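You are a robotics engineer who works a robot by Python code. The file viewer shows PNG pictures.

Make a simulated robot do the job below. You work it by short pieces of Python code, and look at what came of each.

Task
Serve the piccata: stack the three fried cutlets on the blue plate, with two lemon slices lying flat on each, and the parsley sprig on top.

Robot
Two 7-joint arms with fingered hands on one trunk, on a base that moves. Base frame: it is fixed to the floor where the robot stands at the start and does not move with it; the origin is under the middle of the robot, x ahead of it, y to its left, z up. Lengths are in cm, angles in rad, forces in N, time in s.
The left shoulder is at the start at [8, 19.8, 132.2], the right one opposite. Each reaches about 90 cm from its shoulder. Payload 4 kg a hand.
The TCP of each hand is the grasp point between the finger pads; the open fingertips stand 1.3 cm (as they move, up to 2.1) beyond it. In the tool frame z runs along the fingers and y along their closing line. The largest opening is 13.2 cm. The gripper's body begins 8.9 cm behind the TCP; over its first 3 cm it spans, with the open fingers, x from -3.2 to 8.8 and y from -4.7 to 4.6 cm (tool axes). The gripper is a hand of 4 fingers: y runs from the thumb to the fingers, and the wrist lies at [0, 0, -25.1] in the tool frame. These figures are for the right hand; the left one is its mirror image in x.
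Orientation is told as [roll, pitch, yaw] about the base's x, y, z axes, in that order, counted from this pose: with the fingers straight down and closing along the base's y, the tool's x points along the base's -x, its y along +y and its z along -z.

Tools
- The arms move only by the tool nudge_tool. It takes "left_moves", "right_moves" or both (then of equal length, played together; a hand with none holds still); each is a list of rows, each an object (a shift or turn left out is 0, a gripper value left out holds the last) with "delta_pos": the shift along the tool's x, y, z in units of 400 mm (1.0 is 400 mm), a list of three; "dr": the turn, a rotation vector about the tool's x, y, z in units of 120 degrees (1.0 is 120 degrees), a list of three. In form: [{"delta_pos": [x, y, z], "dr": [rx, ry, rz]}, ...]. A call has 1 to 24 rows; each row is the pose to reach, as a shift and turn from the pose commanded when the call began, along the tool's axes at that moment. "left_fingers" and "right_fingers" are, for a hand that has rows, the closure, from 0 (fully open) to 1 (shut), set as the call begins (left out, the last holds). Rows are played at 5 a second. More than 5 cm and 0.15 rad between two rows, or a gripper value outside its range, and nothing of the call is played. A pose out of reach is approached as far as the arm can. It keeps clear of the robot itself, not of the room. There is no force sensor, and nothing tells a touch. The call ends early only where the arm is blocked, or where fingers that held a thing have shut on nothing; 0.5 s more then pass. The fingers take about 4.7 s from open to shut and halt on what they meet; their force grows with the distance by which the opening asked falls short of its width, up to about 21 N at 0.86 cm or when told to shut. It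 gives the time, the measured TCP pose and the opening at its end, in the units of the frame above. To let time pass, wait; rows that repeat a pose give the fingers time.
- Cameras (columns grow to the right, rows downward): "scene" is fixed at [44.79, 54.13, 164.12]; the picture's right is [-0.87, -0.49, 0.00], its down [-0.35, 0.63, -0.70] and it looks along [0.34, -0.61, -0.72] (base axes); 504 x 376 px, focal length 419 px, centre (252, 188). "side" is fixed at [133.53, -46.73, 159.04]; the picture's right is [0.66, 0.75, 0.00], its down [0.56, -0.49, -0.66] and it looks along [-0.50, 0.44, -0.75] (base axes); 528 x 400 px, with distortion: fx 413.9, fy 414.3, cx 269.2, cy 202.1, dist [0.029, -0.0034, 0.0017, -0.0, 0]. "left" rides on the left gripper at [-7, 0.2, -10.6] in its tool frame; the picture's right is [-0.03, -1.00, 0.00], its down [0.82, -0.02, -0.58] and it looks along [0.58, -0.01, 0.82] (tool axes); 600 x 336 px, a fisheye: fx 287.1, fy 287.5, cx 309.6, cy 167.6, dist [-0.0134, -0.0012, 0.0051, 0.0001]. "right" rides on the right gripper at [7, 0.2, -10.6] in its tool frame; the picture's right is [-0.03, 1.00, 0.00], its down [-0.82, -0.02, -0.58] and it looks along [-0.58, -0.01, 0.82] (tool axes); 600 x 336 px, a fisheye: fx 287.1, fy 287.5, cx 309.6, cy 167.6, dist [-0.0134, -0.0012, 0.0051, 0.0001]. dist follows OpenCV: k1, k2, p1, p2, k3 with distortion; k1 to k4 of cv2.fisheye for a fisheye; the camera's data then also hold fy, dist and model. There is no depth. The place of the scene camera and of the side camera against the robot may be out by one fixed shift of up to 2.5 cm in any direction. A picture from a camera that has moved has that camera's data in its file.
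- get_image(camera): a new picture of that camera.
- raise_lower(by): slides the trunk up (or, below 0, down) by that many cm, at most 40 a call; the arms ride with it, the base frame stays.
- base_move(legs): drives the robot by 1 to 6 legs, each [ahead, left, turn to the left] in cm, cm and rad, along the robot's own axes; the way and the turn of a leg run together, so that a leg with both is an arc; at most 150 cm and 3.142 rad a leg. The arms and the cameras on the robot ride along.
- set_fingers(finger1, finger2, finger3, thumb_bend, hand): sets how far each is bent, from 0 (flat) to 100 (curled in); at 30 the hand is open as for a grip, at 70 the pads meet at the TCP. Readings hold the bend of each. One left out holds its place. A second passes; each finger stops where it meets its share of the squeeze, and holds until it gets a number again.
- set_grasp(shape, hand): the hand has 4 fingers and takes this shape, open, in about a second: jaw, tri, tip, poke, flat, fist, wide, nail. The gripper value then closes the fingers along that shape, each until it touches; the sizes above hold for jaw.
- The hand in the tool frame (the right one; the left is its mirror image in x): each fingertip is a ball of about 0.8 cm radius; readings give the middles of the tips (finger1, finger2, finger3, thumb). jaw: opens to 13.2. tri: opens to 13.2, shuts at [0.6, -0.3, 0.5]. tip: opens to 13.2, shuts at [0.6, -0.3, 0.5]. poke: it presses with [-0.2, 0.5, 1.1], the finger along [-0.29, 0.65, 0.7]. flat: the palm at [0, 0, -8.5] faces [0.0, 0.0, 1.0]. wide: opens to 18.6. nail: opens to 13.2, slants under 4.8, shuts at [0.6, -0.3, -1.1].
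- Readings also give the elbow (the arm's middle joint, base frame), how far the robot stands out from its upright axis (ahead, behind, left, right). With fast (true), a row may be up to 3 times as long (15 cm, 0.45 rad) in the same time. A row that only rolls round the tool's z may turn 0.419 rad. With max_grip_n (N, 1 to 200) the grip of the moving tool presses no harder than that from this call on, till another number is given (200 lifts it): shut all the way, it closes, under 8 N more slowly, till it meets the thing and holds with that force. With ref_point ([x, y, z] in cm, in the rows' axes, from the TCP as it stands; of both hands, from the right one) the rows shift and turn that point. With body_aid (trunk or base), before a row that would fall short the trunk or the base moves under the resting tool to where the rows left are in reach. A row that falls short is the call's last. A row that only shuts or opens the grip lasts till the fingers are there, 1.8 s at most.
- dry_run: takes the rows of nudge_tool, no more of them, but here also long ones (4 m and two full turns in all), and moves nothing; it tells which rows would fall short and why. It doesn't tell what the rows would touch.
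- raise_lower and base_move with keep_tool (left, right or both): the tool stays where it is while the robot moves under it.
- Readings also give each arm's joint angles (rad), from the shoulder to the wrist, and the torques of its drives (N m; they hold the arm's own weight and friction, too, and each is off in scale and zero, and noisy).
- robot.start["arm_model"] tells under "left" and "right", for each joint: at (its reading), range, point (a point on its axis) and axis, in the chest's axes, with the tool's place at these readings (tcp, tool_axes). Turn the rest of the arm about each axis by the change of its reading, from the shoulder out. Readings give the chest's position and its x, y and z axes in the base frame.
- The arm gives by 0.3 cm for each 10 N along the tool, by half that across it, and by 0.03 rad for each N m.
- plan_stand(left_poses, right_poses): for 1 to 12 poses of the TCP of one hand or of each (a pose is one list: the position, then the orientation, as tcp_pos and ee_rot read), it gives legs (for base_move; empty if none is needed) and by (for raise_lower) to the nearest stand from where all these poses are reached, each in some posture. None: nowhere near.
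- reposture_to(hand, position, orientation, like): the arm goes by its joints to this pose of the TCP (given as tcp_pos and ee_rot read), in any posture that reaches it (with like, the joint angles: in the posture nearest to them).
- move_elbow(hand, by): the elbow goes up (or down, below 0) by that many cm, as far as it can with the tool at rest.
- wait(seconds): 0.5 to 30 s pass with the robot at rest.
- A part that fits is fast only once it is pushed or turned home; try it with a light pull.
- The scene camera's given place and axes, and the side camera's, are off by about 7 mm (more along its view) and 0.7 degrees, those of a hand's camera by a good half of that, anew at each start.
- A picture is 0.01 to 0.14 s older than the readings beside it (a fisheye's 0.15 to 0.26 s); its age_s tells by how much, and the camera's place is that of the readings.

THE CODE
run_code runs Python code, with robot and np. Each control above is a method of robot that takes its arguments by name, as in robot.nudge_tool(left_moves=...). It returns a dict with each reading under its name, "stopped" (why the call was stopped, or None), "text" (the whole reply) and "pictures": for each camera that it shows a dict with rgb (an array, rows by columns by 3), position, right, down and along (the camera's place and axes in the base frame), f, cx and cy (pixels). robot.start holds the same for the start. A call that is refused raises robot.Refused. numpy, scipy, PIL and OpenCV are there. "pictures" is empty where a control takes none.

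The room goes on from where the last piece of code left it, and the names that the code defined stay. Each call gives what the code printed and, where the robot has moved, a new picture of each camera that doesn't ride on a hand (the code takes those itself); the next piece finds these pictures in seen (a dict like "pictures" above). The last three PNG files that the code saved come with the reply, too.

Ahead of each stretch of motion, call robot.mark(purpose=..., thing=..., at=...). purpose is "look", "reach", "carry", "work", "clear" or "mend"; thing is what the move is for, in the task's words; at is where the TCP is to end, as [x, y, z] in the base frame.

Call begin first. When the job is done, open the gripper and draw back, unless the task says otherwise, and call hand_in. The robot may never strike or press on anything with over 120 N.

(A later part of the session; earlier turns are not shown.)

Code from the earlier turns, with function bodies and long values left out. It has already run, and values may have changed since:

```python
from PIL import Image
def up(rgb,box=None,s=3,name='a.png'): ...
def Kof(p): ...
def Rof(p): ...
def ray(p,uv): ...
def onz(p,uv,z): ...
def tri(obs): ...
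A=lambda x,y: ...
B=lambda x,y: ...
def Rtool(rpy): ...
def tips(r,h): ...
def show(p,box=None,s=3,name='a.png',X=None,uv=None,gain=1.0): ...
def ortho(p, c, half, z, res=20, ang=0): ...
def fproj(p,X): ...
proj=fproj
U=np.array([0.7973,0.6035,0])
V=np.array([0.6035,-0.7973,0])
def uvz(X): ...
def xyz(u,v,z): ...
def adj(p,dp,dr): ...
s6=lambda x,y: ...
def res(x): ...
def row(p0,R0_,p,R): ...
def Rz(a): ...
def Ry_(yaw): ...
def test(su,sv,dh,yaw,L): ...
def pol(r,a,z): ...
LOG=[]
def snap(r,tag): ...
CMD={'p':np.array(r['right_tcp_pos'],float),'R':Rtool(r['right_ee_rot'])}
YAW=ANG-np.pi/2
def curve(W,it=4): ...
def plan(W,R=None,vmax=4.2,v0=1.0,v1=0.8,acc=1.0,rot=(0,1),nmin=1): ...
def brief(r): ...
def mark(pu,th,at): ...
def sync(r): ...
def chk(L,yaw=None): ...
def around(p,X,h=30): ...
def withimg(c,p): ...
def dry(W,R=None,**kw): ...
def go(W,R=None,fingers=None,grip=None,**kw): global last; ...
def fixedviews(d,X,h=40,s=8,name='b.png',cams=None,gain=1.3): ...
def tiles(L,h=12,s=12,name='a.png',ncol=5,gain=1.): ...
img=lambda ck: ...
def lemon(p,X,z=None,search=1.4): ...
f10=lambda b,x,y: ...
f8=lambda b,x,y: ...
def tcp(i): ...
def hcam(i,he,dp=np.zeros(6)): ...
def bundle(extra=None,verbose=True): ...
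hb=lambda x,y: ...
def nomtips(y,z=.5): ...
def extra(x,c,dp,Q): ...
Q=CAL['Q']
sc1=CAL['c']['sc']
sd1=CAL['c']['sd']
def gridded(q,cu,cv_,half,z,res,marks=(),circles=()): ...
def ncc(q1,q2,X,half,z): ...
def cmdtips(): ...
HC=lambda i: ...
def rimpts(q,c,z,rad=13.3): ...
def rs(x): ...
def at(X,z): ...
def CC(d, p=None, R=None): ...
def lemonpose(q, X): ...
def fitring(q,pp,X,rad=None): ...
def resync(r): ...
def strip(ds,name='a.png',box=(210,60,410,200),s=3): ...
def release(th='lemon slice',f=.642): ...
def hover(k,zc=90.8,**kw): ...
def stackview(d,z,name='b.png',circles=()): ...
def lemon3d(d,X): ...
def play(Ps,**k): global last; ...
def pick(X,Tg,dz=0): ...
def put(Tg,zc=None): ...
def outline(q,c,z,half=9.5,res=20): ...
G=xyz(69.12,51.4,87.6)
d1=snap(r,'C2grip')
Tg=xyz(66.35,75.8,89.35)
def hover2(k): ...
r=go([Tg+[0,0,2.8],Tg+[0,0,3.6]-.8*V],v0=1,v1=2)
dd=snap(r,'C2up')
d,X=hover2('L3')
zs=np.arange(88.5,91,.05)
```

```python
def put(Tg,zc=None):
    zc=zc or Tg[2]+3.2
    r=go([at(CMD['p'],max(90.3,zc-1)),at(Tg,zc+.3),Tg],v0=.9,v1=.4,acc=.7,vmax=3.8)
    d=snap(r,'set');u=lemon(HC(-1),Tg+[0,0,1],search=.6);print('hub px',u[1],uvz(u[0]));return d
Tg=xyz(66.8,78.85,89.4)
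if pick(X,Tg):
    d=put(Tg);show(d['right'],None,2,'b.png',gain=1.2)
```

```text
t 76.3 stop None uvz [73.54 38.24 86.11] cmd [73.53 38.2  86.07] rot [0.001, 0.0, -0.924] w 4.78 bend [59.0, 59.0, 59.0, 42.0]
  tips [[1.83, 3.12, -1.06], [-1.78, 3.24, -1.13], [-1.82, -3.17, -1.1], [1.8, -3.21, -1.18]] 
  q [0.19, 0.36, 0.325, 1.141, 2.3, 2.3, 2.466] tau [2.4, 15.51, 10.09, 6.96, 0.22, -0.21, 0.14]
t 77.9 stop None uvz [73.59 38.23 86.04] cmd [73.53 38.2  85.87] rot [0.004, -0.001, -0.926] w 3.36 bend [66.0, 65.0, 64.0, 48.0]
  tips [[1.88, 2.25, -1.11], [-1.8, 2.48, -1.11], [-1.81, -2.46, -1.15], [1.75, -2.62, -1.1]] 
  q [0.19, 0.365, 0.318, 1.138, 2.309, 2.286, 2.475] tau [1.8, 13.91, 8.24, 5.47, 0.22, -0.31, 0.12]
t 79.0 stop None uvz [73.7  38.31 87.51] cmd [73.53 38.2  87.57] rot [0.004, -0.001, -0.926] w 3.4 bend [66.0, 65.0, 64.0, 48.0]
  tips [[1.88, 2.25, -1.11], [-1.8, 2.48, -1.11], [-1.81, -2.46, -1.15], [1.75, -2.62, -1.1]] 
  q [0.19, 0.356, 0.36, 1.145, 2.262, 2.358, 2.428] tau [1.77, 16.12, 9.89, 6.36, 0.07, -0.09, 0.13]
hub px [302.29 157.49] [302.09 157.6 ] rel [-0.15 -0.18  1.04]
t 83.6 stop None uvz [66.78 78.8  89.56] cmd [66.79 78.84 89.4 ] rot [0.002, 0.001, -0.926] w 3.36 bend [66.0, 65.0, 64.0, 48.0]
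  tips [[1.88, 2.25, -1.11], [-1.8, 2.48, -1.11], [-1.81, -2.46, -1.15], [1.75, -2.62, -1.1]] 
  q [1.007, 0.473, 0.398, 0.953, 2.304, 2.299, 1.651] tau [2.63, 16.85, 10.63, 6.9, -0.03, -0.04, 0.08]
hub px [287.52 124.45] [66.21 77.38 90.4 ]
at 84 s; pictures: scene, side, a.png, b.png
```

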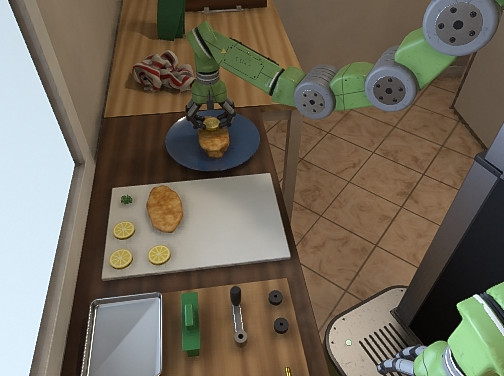

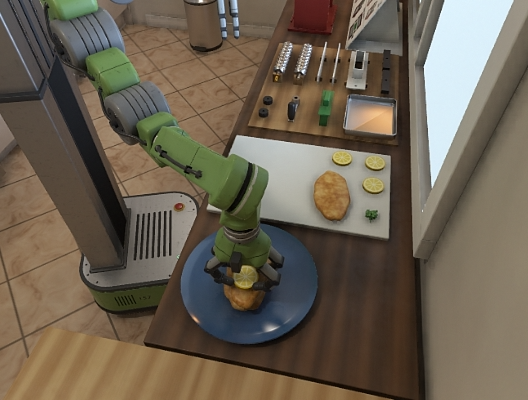

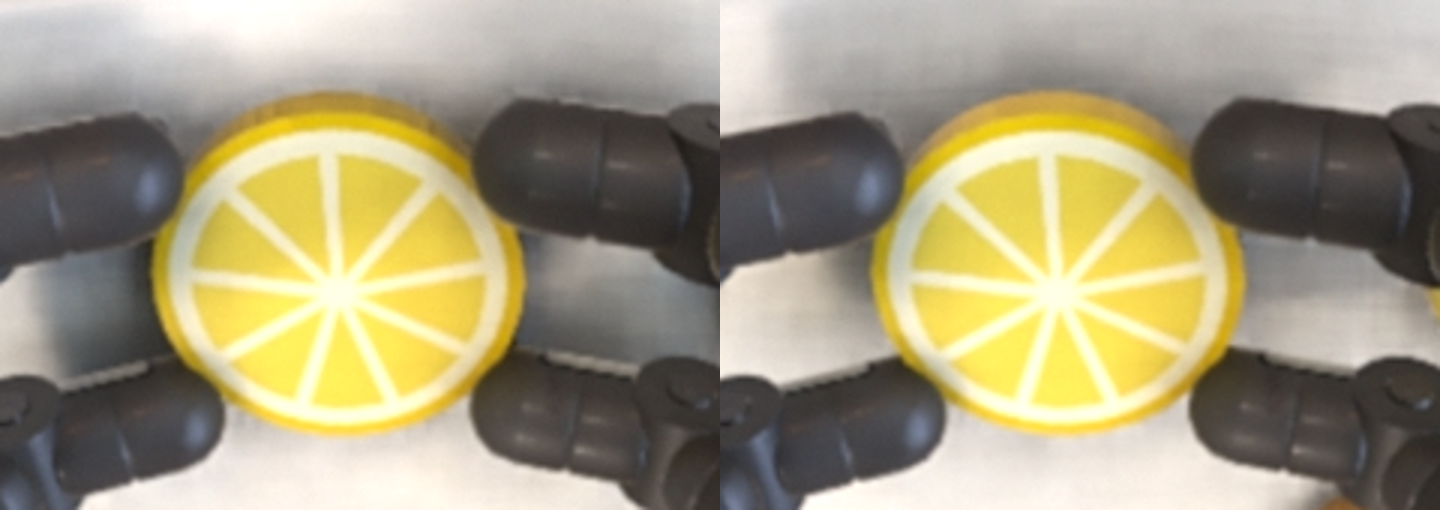

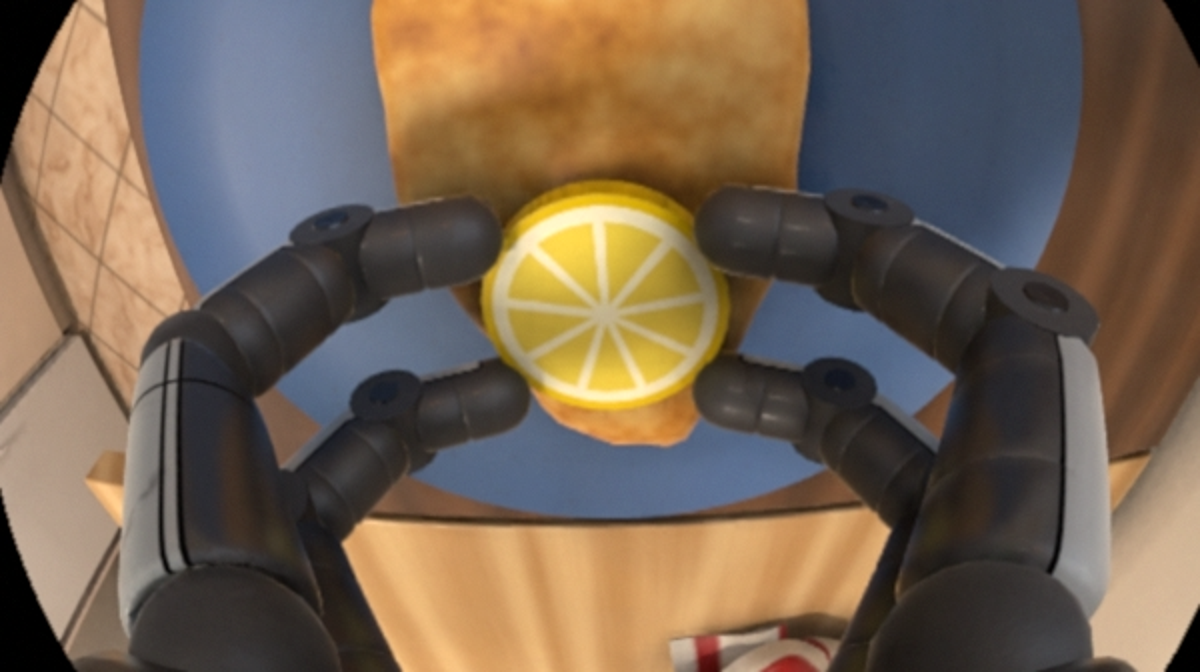

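```python
release()
d,X=hover('L4',zc=91.5)
show(d['right'],None,2,'a.png');stackview(d,90.25,circles=[(66.4,73.3,2.5)]);print(uvz(lemon(withimg(sd1,d['side']),xyz(66.6,78.8,90.25))[0]))
```

```text
t 84.8 stop None uvz [66.73 78.79 89.52] cmd [66.79 78.84 89.4 ] rot [0.002, 0.001, -0.926] w 4.84 bend [59.0, 60.0, 59.0, 41.0]
  tips [[1.76, 3.1, -0.97], [-1.87, 3.12, -1.12], [-1.85, -3.21, -0.98], [1.86, -3.2, -1.05]] 
  q [1.007, 0.471, 0.4, 0.955, 2.304, 2.3, 1.651] tau [2.36, 16.62, 10.37, 6.64, 0.1, -0.18, 0.06]
t 88.3 stop None uvz [81.51 38.   87.96] cmd [81.56 38.23 87.8 ] rot [0.002, 0.0, -0.924] w 4.84 bend [59.0, 59.0, 59.0, 41.0]
  tips [[1.76, 3.1, -0.97], [-1.87, 3.12, -1.12], [-1.85, -3.21, -0.98], [1.86, -3.2, -1.05]] 
  q [0.209, 0.777, 0.075, 0.831, 2.442, 2.068, 2.588] tau [2.88, 18.68, 10.37, 6.97, 0.18, -0.25, 0.13]
lemon [81.68 38.16 87.08] [81.87 38.33 87.08] 0.1760685774239823
[66.52 78.6  90.25]
at 88 s; pictures: scene, side, a.png, b.png
```

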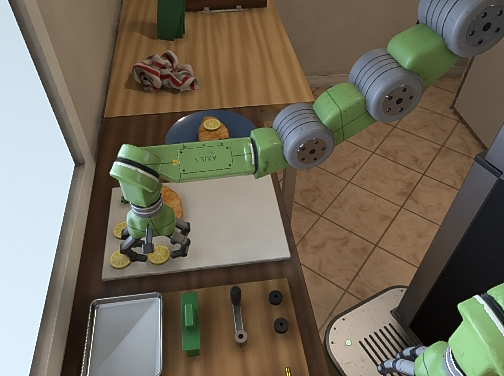

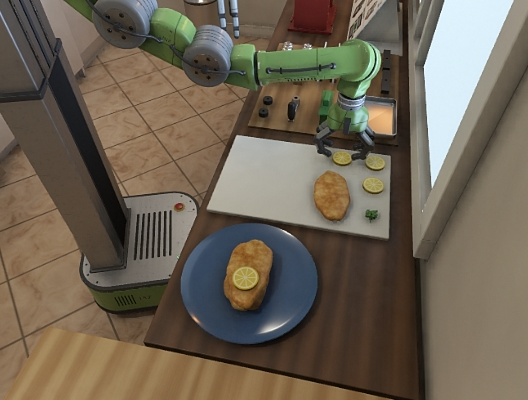

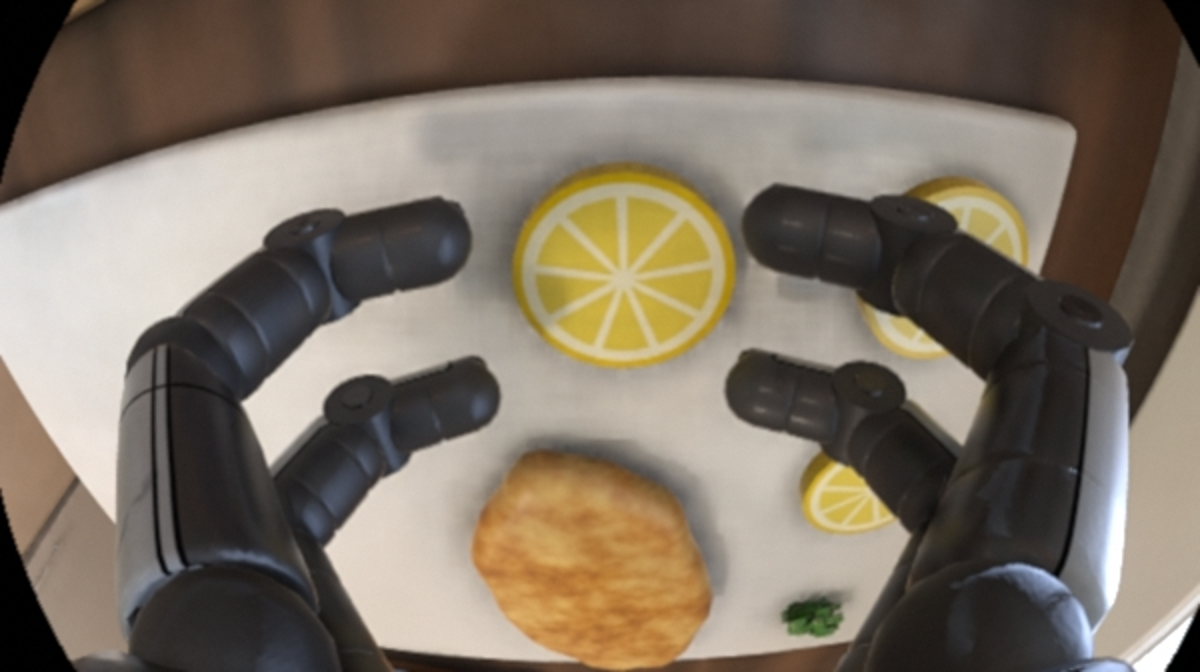

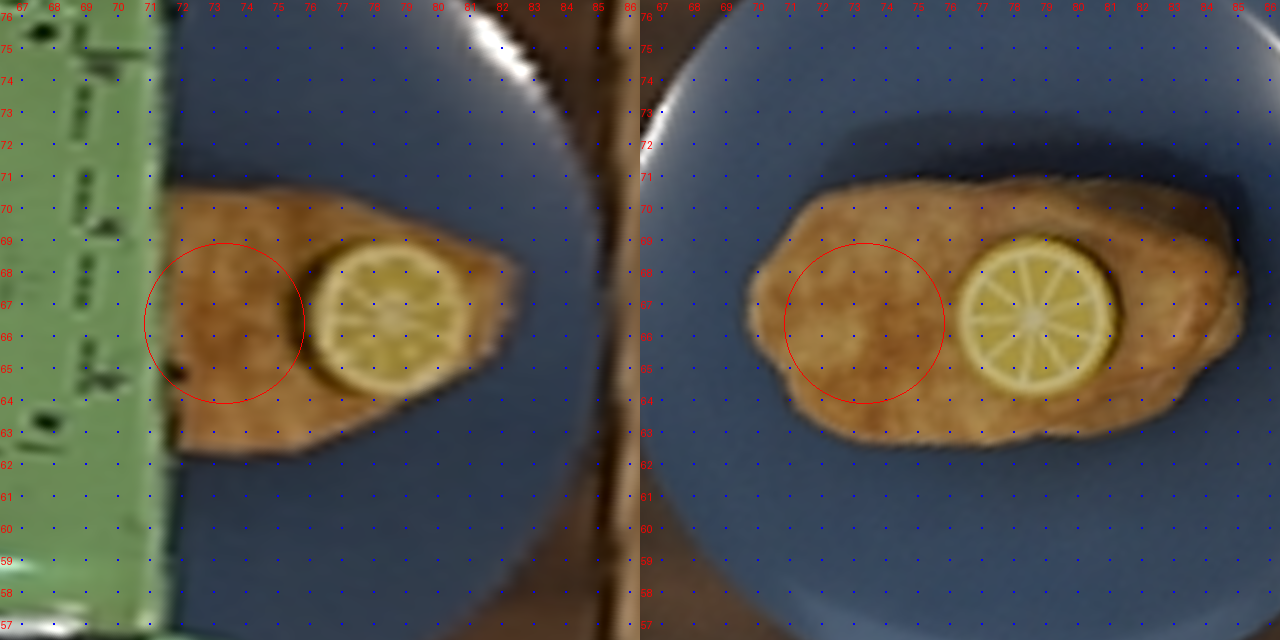

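```python
def put(Tg,zc=None):
    zc=zc or Tg[2]+3.2
    r=go([at(CMD['p'],max(90.3,zc-1)),at(Tg,zc+.3),Tg],v0=.9,v1=.4,acc=.7,vmax=3.8)
    return snap(r,'set')
Tg=xyz(66.6,73.15,89.4)
if pick(X+.05*U,Tg):
    d=put(Tg);show(d['right'],None,2,'b.png',gain=1.2)
```

```text
t 89.6 stop None uvz [81.72 38.33 86.12] cmd [81.82 38.24 86.07] rot [0.002, 0.001, -0.925] w 4.84 bend [59.0, 59.0, 59.0, 41.0]
  tips [[1.76, 3.1, -0.97], [-1.87, 3.12, -1.12], [-1.85, -3.21, -0.98], [1.86, -3.2, -1.05]] 
  q [0.215, 0.817, 0.024, 0.777, 2.498, 1.969, 2.637] tau [2.18, 18.9, 10.59, 6.87, 0.09, -0.16, 0.13]
t 91.0 stop None uvz [81.83 38.29 86.13] cmd [81.82 38.24 85.87] rot [0.002, 0.001, -0.925] w 3.47 bend [65.0, 65.0, 64.0, 47.0]
  tips [[1.81, 2.43, -1.09], [-1.79, 2.44, -1.14], [-1.79, -2.47, -1.1], [1.82, -2.54, -1.13]] 
  q [0.215, 0.819, 0.021, 0.771, 2.499, 1.965, 2.641] tau [2.1, 19.75, 10.15, 6.61, 0.17, -0.24, 0.15]
t 92.0 stop None uvz [81.94 38.29 87.57] cmd [81.82 38.24 87.57] rot [0.002, 0.002, -0.924] w 3.44 bend [65.0, 65.0, 64.0, 47.0]
  tips [[1.81, 2.43, -1.09], [-1.79, 2.44, -1.14], [-1.79, -2.47, -1.1], [1.82, -2.54, -1.13]] 
  q [0.215, 0.808, 0.054, 0.796, 2.464, 2.03, 2.606] tau [2.32, 19.77, 10.4, 6.61, 0.08, -0.24, 0.13]
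hub px [302.48 157.97] [302.4  158.13] rel [-0.21 -0.21  0.98]
t 95.5 stop None uvz [66.54 73.18 89.24] cmd [66.59 73.14 89.4 ] rot [0.001, 0.004, -0.926] w 3.43 bend [65.0, 65.0, 64.0, 47.0]
  tips [[1.81, 2.43, -1.09], [-1.79, 2.44, -1.14], [-1.79, -2.47, -1.1], [1.76, -2.56, -1.21]] 
  q [0.922, 0.328, 0.447, 1.119, 2.215, 2.428, 1.646] tau [1.45, 14.82, 10.55, 7.16, 0.16, -0.25, 0.19]
at 96 s; pictures: scene, side, a.png, b.png
```

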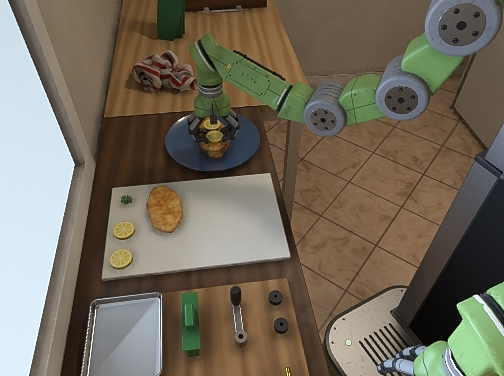

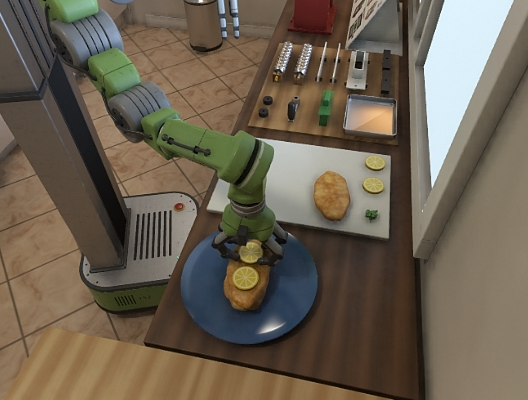

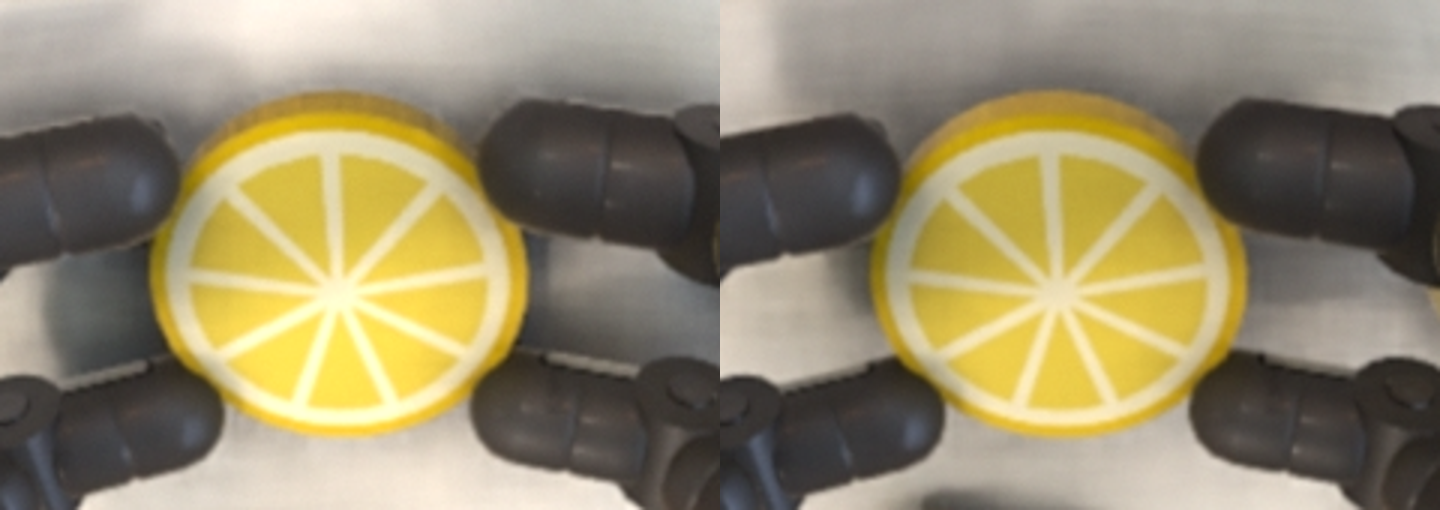

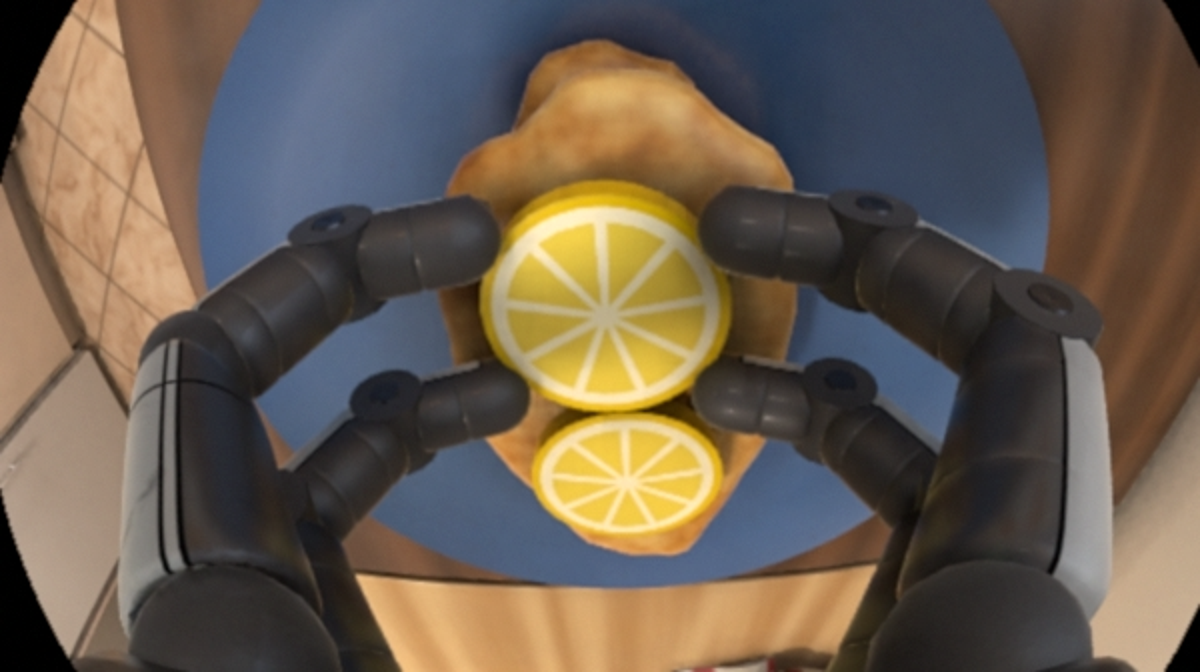

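```python
release()
X=xyz(80.4,51.45,87.6);mark('reach','third cutlet',X)
r=go([at(CMD['p'],94.5),at(X,93.5),at(X,90)],YAW+.148,fingers=.29,v0=1.1,v1=.6,acc=.9,rot=(.25,.9))
d=snap(r,'C3hover');T_=uvz(tips(r,'right'))
Image.fromarray(np.hstack([gridded(q,82,52,9,87.1,38,circles=[(a,b,.8) for a,b,_ in T_]) for q in (HC(-1),CC(d))])).save('a.png')
stackview(d,90.25);A1=lemon3d(d,xyz(66.4,73.1,90.25));A2=lemon3d(d,xyz(66.5,78.6,90.25))
show(d['right'],None,2,'c.png')
```

```text
t 96.7 stop None uvz [66.54 73.19 89.28] cmd [66.59 73.14 89.4 ] rot [0.002, 0.003, -0.926] w 4.84 bend [60.0, 60.0, 59.0, 41.0]
  tips [[1.8, 3.09, -1.14], [-1.73, 3.1, -1.09], [-1.78, -3.2, -0.93], [1.9, -3.15, -1.15]] 
  q [0.922, 0.328, 0.447, 1.121, 2.215, 2.428, 1.648] tau [2.16, 15.14, 10.3, 6.29, 0.12, -0.14, 0.09]
t 99.4 stop None uvz [80.33 51.5  90.13] cmd [80.39 51.44 90.  ] rot [0.002, 0.003, -0.777] w 9.15 bend [42.0, 42.0, 42.0, 43.0]
  tips [[1.75, 5.5, 0.47], [-1.84, 5.56, 0.52], [-1.78, -5.54, 0.58], [1.96, -5.48, 0.44]] 
  q [0.447, 0.677, 0.176, 0.939, 2.342, 2.243, 2.1] tau [2.54, 18.19, 10.91, 7.12, 0.19, -0.23, 0.14]
slice at [66.29 72.69 89.77] [0.14, 0.14] 0.69 0.06
slice at [66.41 79.1  91.13] [0.28, 0.28] 0.48 0.04
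at 99 s; pictures: scene, side, a.png, b.png, c.png
```

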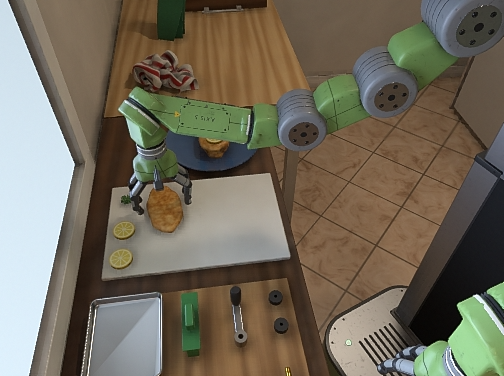

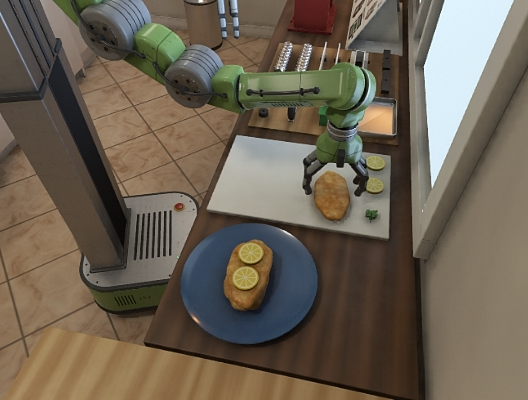

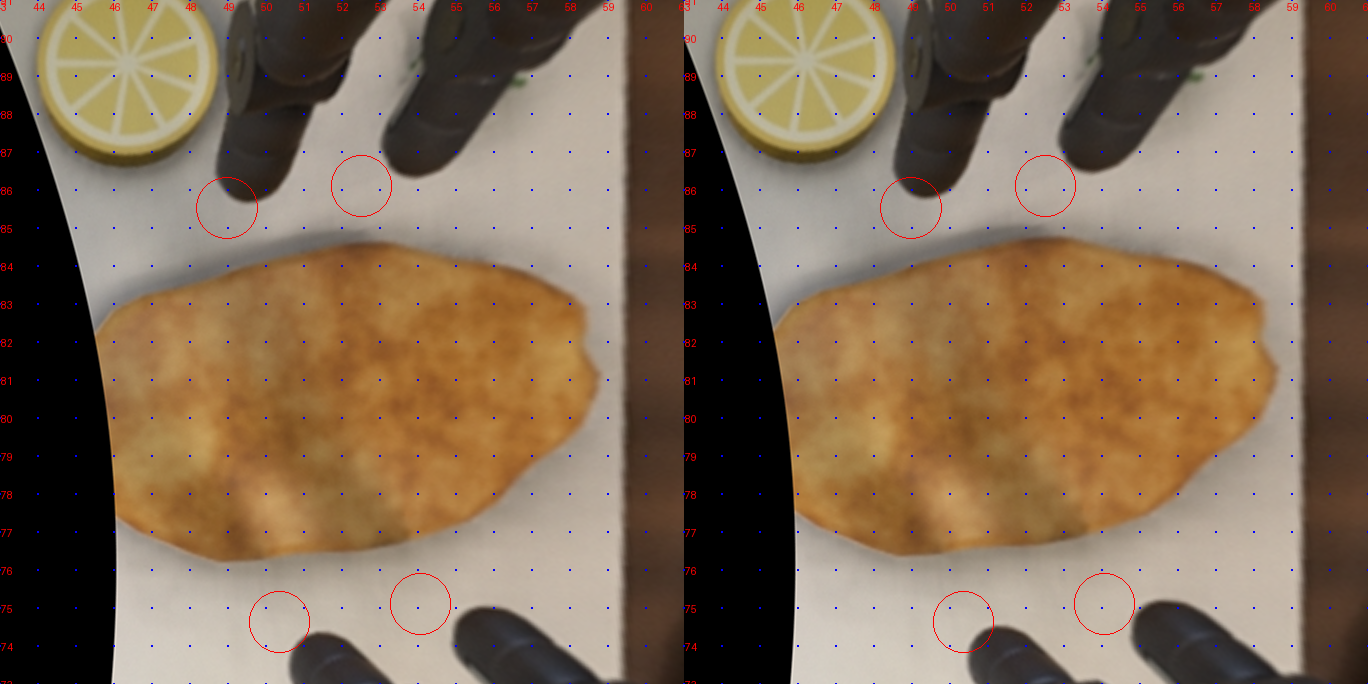

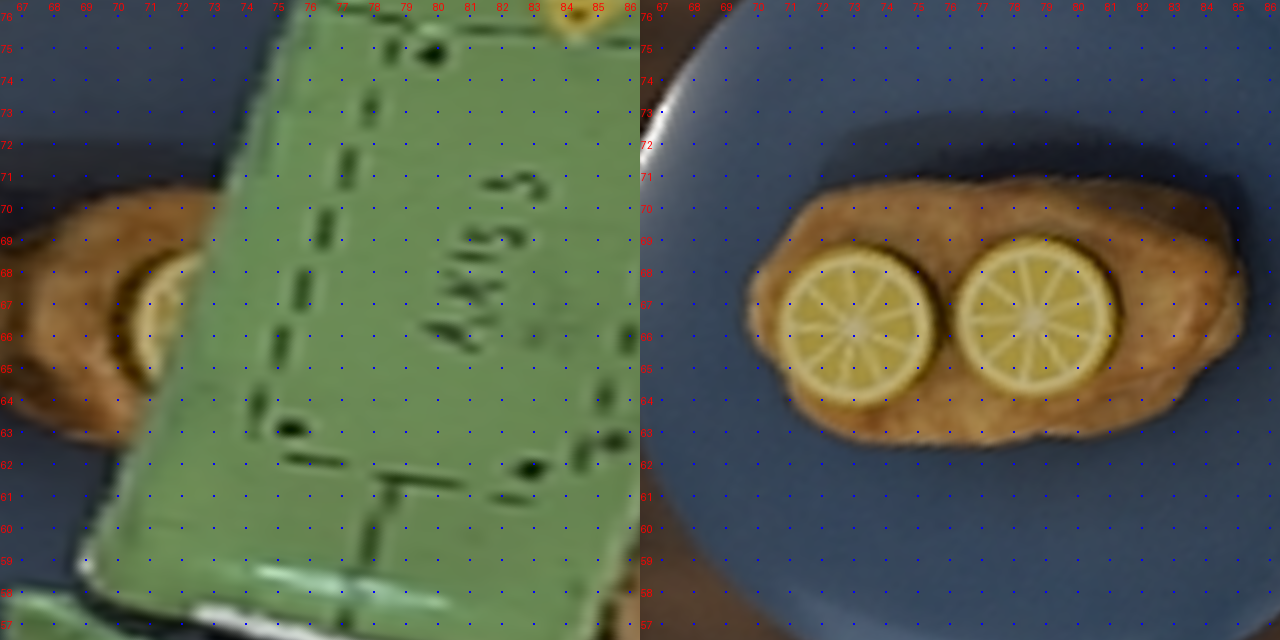

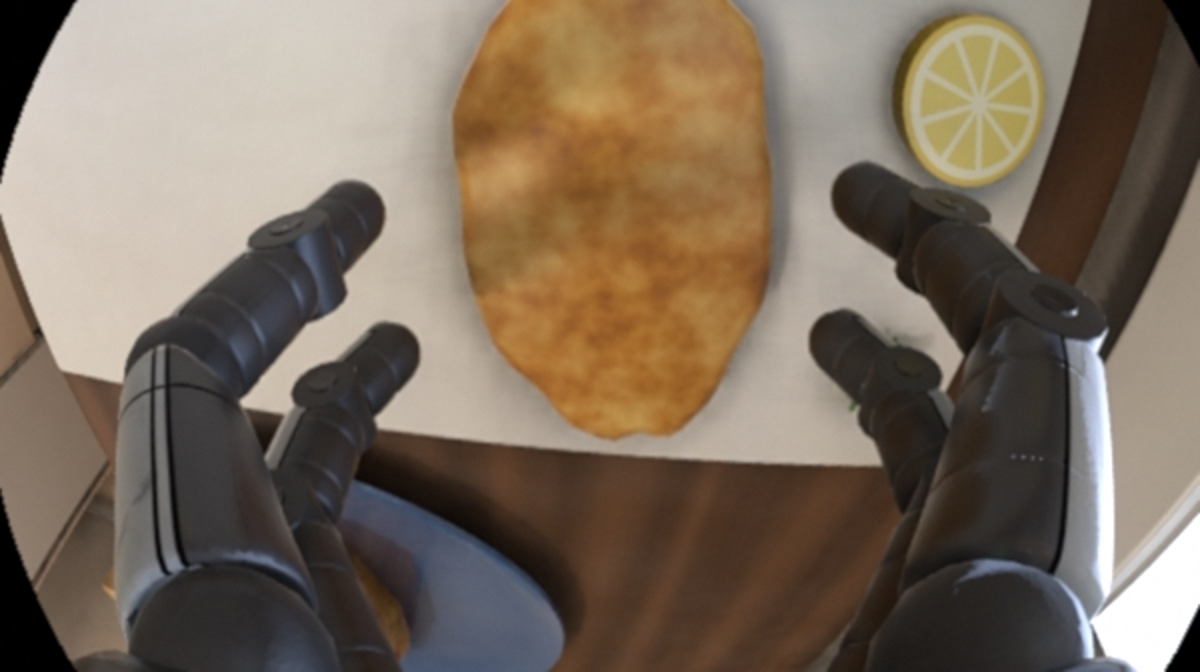

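```python
G=xyz(80.48,51.4,87.58);mark('reach','third cutlet',G)
r=go([G],v0=.8,v1=.4,acc=.4)
r=go([G],fingers=1,grip=8)
d1=snap(r,'C3grip');show(d1['right'],None,2,'c.png')
assert 7.2<r['right_width']<8.4
Tg=xyz(66.45,75.9,91.47);mark('carry','third cutlet',Tg)
r=go([at(G,94),at(G,95.3)+5*V-2.5*U,at(Tg,95.5),Tg],YAW+.02,v0=.6,v1=.35,acc=.6,vmax=3.5,rot=(.2,.75))
d=snap(r,'C3set');show(d['right'],None,2,'a.png');fixedviews(d,tips(r,'right'),h=50,s=7)
```

```text
t 100.5 stop None uvz [80.47 51.48 87.52] cmd [80.47 51.39 87.58] rot [-0.002, 0.004, -0.776] w 9.15 bend [42.0, 42.0, 42.0, 43.0]
  tips [[1.75, 5.5, 0.47], [-1.84, 5.56, 0.52], [-1.78, -5.54, 0.58], [1.96, -5.48, 0.44]] 
  q [0.447, 0.695, 0.129, 0.885, 2.421, 2.112, 2.18] tau [2.19, 18.19, 10.89, 7.19, 0.13, -0.21, 0.12]
t 101.9 stop None uvz [80.48 51.49 87.54] cmd [80.47 51.39 87.58] rot [0.0, 0.004, -0.776] w 7.67 bend [49.0, 49.0, 46.0, 46.0]
  tips [[1.78, 4.35, 0.36], [-1.79, 4.45, 0.4], [-1.79, -4.83, 0.5], [1.94, -4.86, 0.49]] 
  q [0.447, 0.693, 0.129, 0.887, 2.423, 2.112, 2.18] tau [2.51, 19.26, 10.53, 6.79, 0.16, -0.11, 0.1]
t 105.6 stop None uvz [66.47 75.88 91.45] cmd [66.44 75.89 91.47] rot [0.0, 0.001, -0.903] w 7.6 bend [49.0, 49.0, 46.0, 46.0]
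  tips [[1.84, 4.35, 0.51], [-1.79, 4.45, 0.4], [-1.79, -4.83, 0.5], [1.94, -4.86, 0.49]] 
  q [0.967, 0.394, 0.442, 1.075, 2.187, 2.463, 1.553] tau [2.57, 16.08, 11.14, 7.04, -0.01, -0.1, 0.08]
scene (163, 77, 263, 177)
side (196, 212, 296, 312)
at 106 s; pictures: scene, side, c.png, a.png, b.png
```

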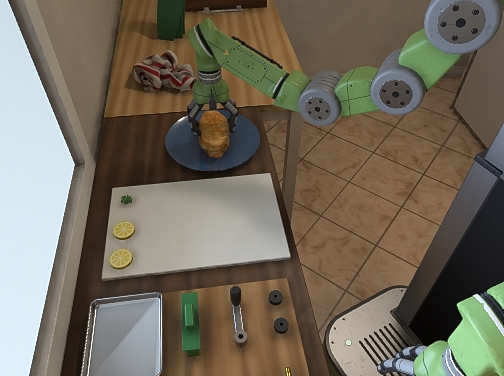

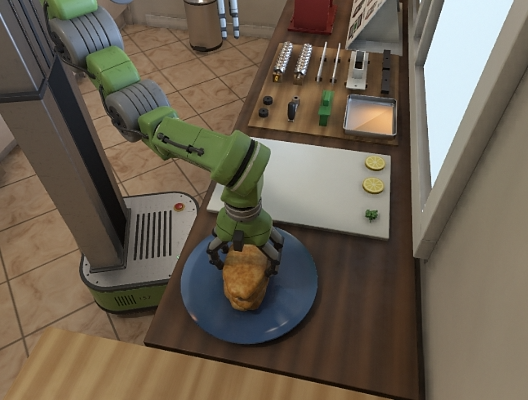

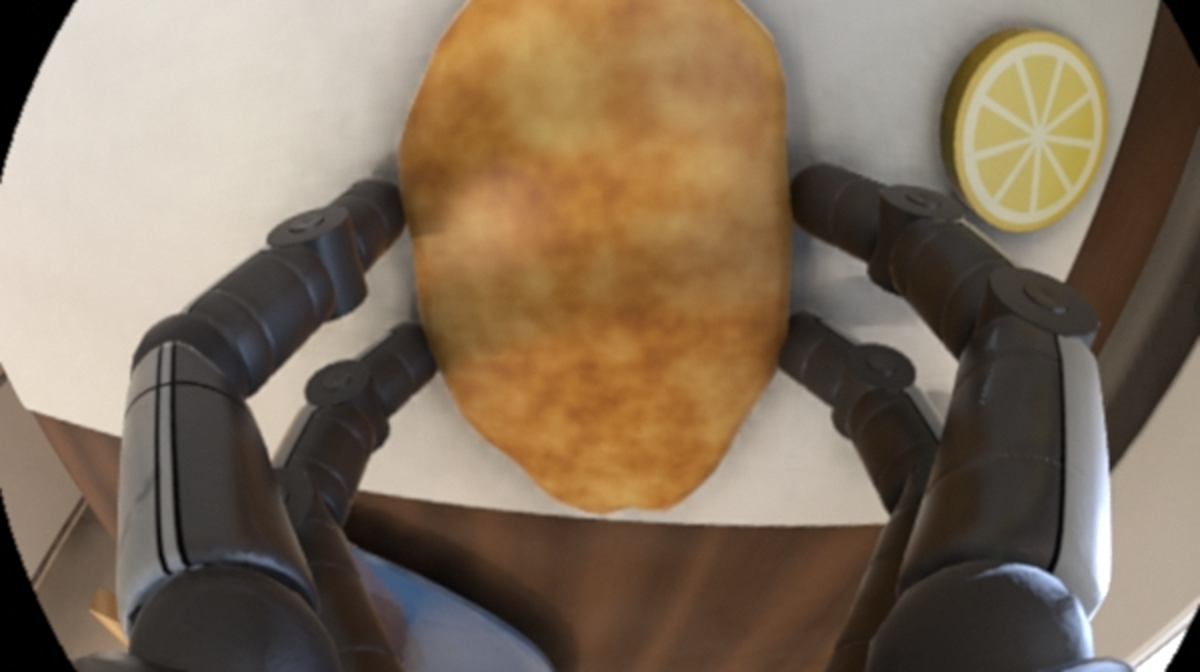

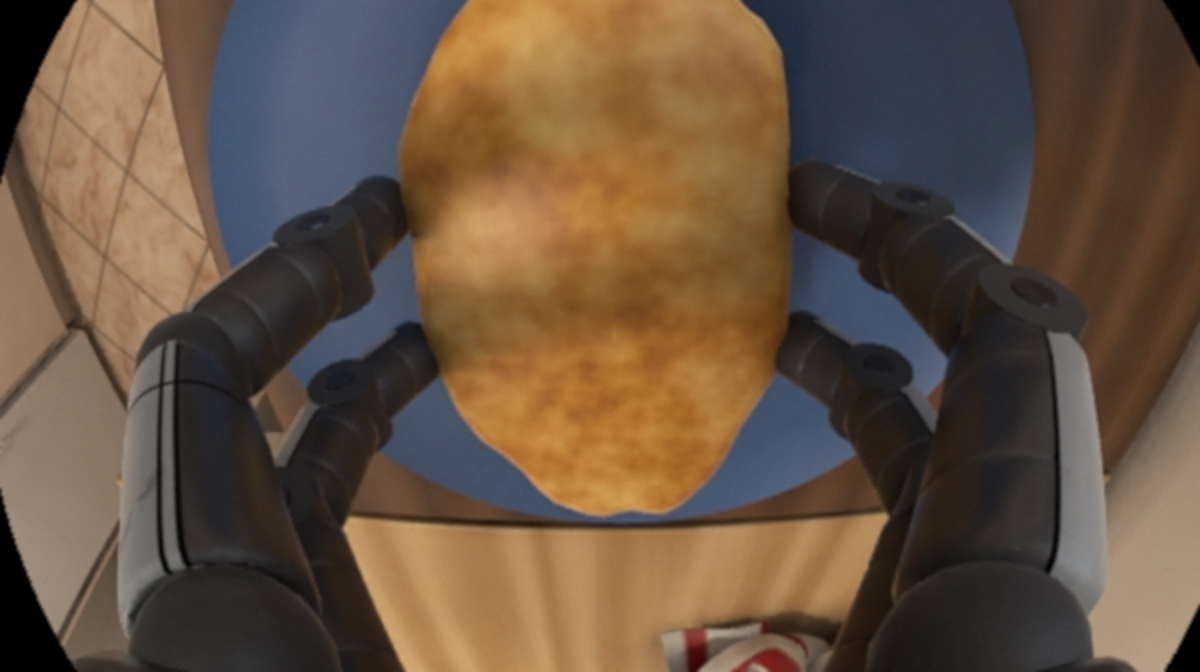

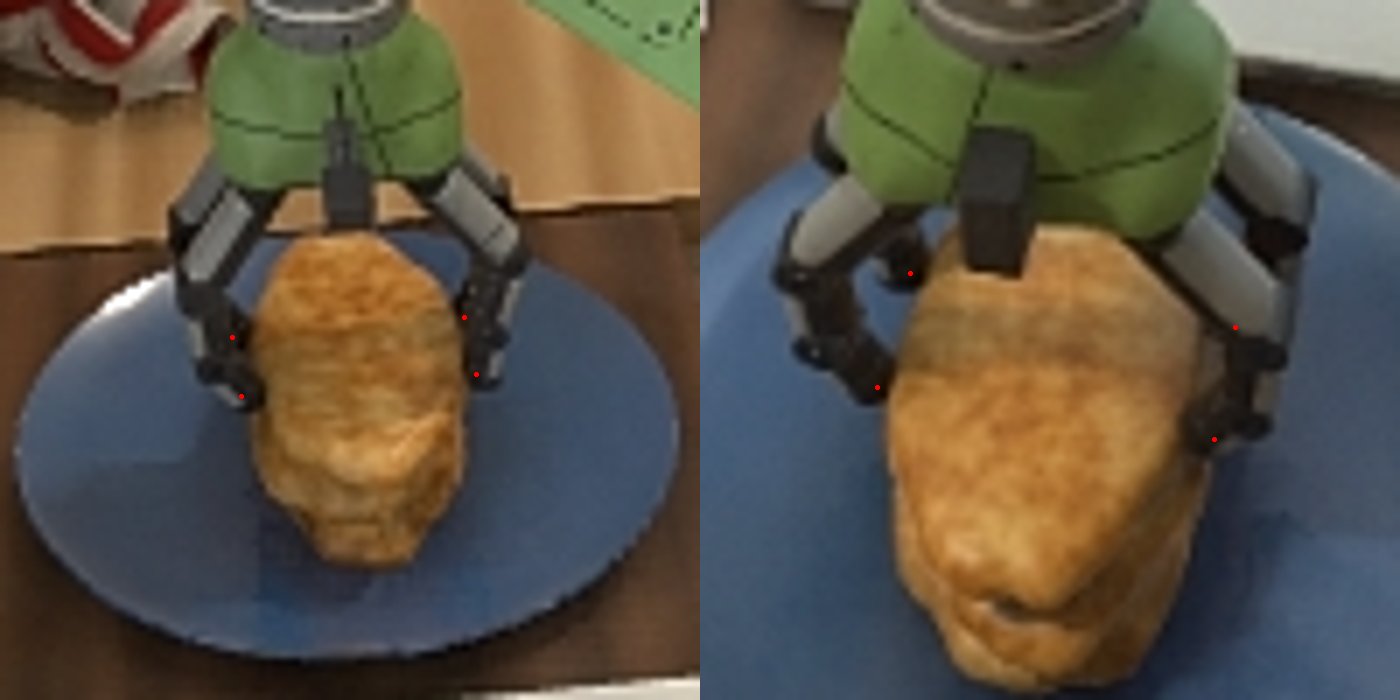

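```python
idx={l['tag']:i for i,l in enumerate(LOG)}
dl=LOG[idx['L4hover']];pl=tcp(idx['L4hover'])[0]
Xs=[pl+[0,0,z]+du*U for z in (5,13,18,25,29) for du in (0,4,6,8)]
a=np.asarray(show(withimg(sc1,dl['scene']),(60,120,220,320),5,None,Xs,gain=1.2));b=np.asarray(show(withimg(sd1,dl['side']),(290,10,450,210),5,None,Xs,gain=1.2))
Image.fromarray(np.hstack([a,b])).save('a.png')
for k,a_,b_ in [('frame low corner',(95,161.6),(413.3,255.7)),('inner corner front',(85,161.5),(422.5,211.5)),('inner corner glass',(75,164),(432,187)),('pan corner',(92,301),(396,134))]:
    X,e=tri([(sc1,a_),(sd1,b_)]);print(k,uvz(X),e)
Xs=[xyz(97.4,v,z) for v in (20,30,40,50,62,67) for z in (90,95,110,125)]
a=np.asarray(show(sc1,(0,0,200,376),3,None,Xs,gain=1.2));b=np.asarray(show(sd1,(328,0,528,376),3,None,Xs,gain=1.2))
Image.fromarray(np.hstack([a,b])).save('b.png')
Pp=xyz(89.5,55.7,87.2)
L=[(HC(idx[t]),proj(HC(idx[t]),Pp)[0]) for t in('preC1','C2hover','C2grip','L4hover')]+[(sc1,proj(sc1,Pp)[0]),(sd1,proj(sd1,Pp)[0])]
tiles(L,h=24,s=9,name='c.png',ncol=3,gain=1.4)
```

```text
frame low corner [97.42 67.17 89.98] [0.11, 0.11]
inner corner front [97.66 60.77 95.92] [0.25, 0.25]
inner corner glass [98.65 56.83 98.93] [0.37, 0.37]
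pan corner [94.29 28.03 88.15] [0.15, 0.15]
at 106 s; pictures: a.png, b.png, c.png
```

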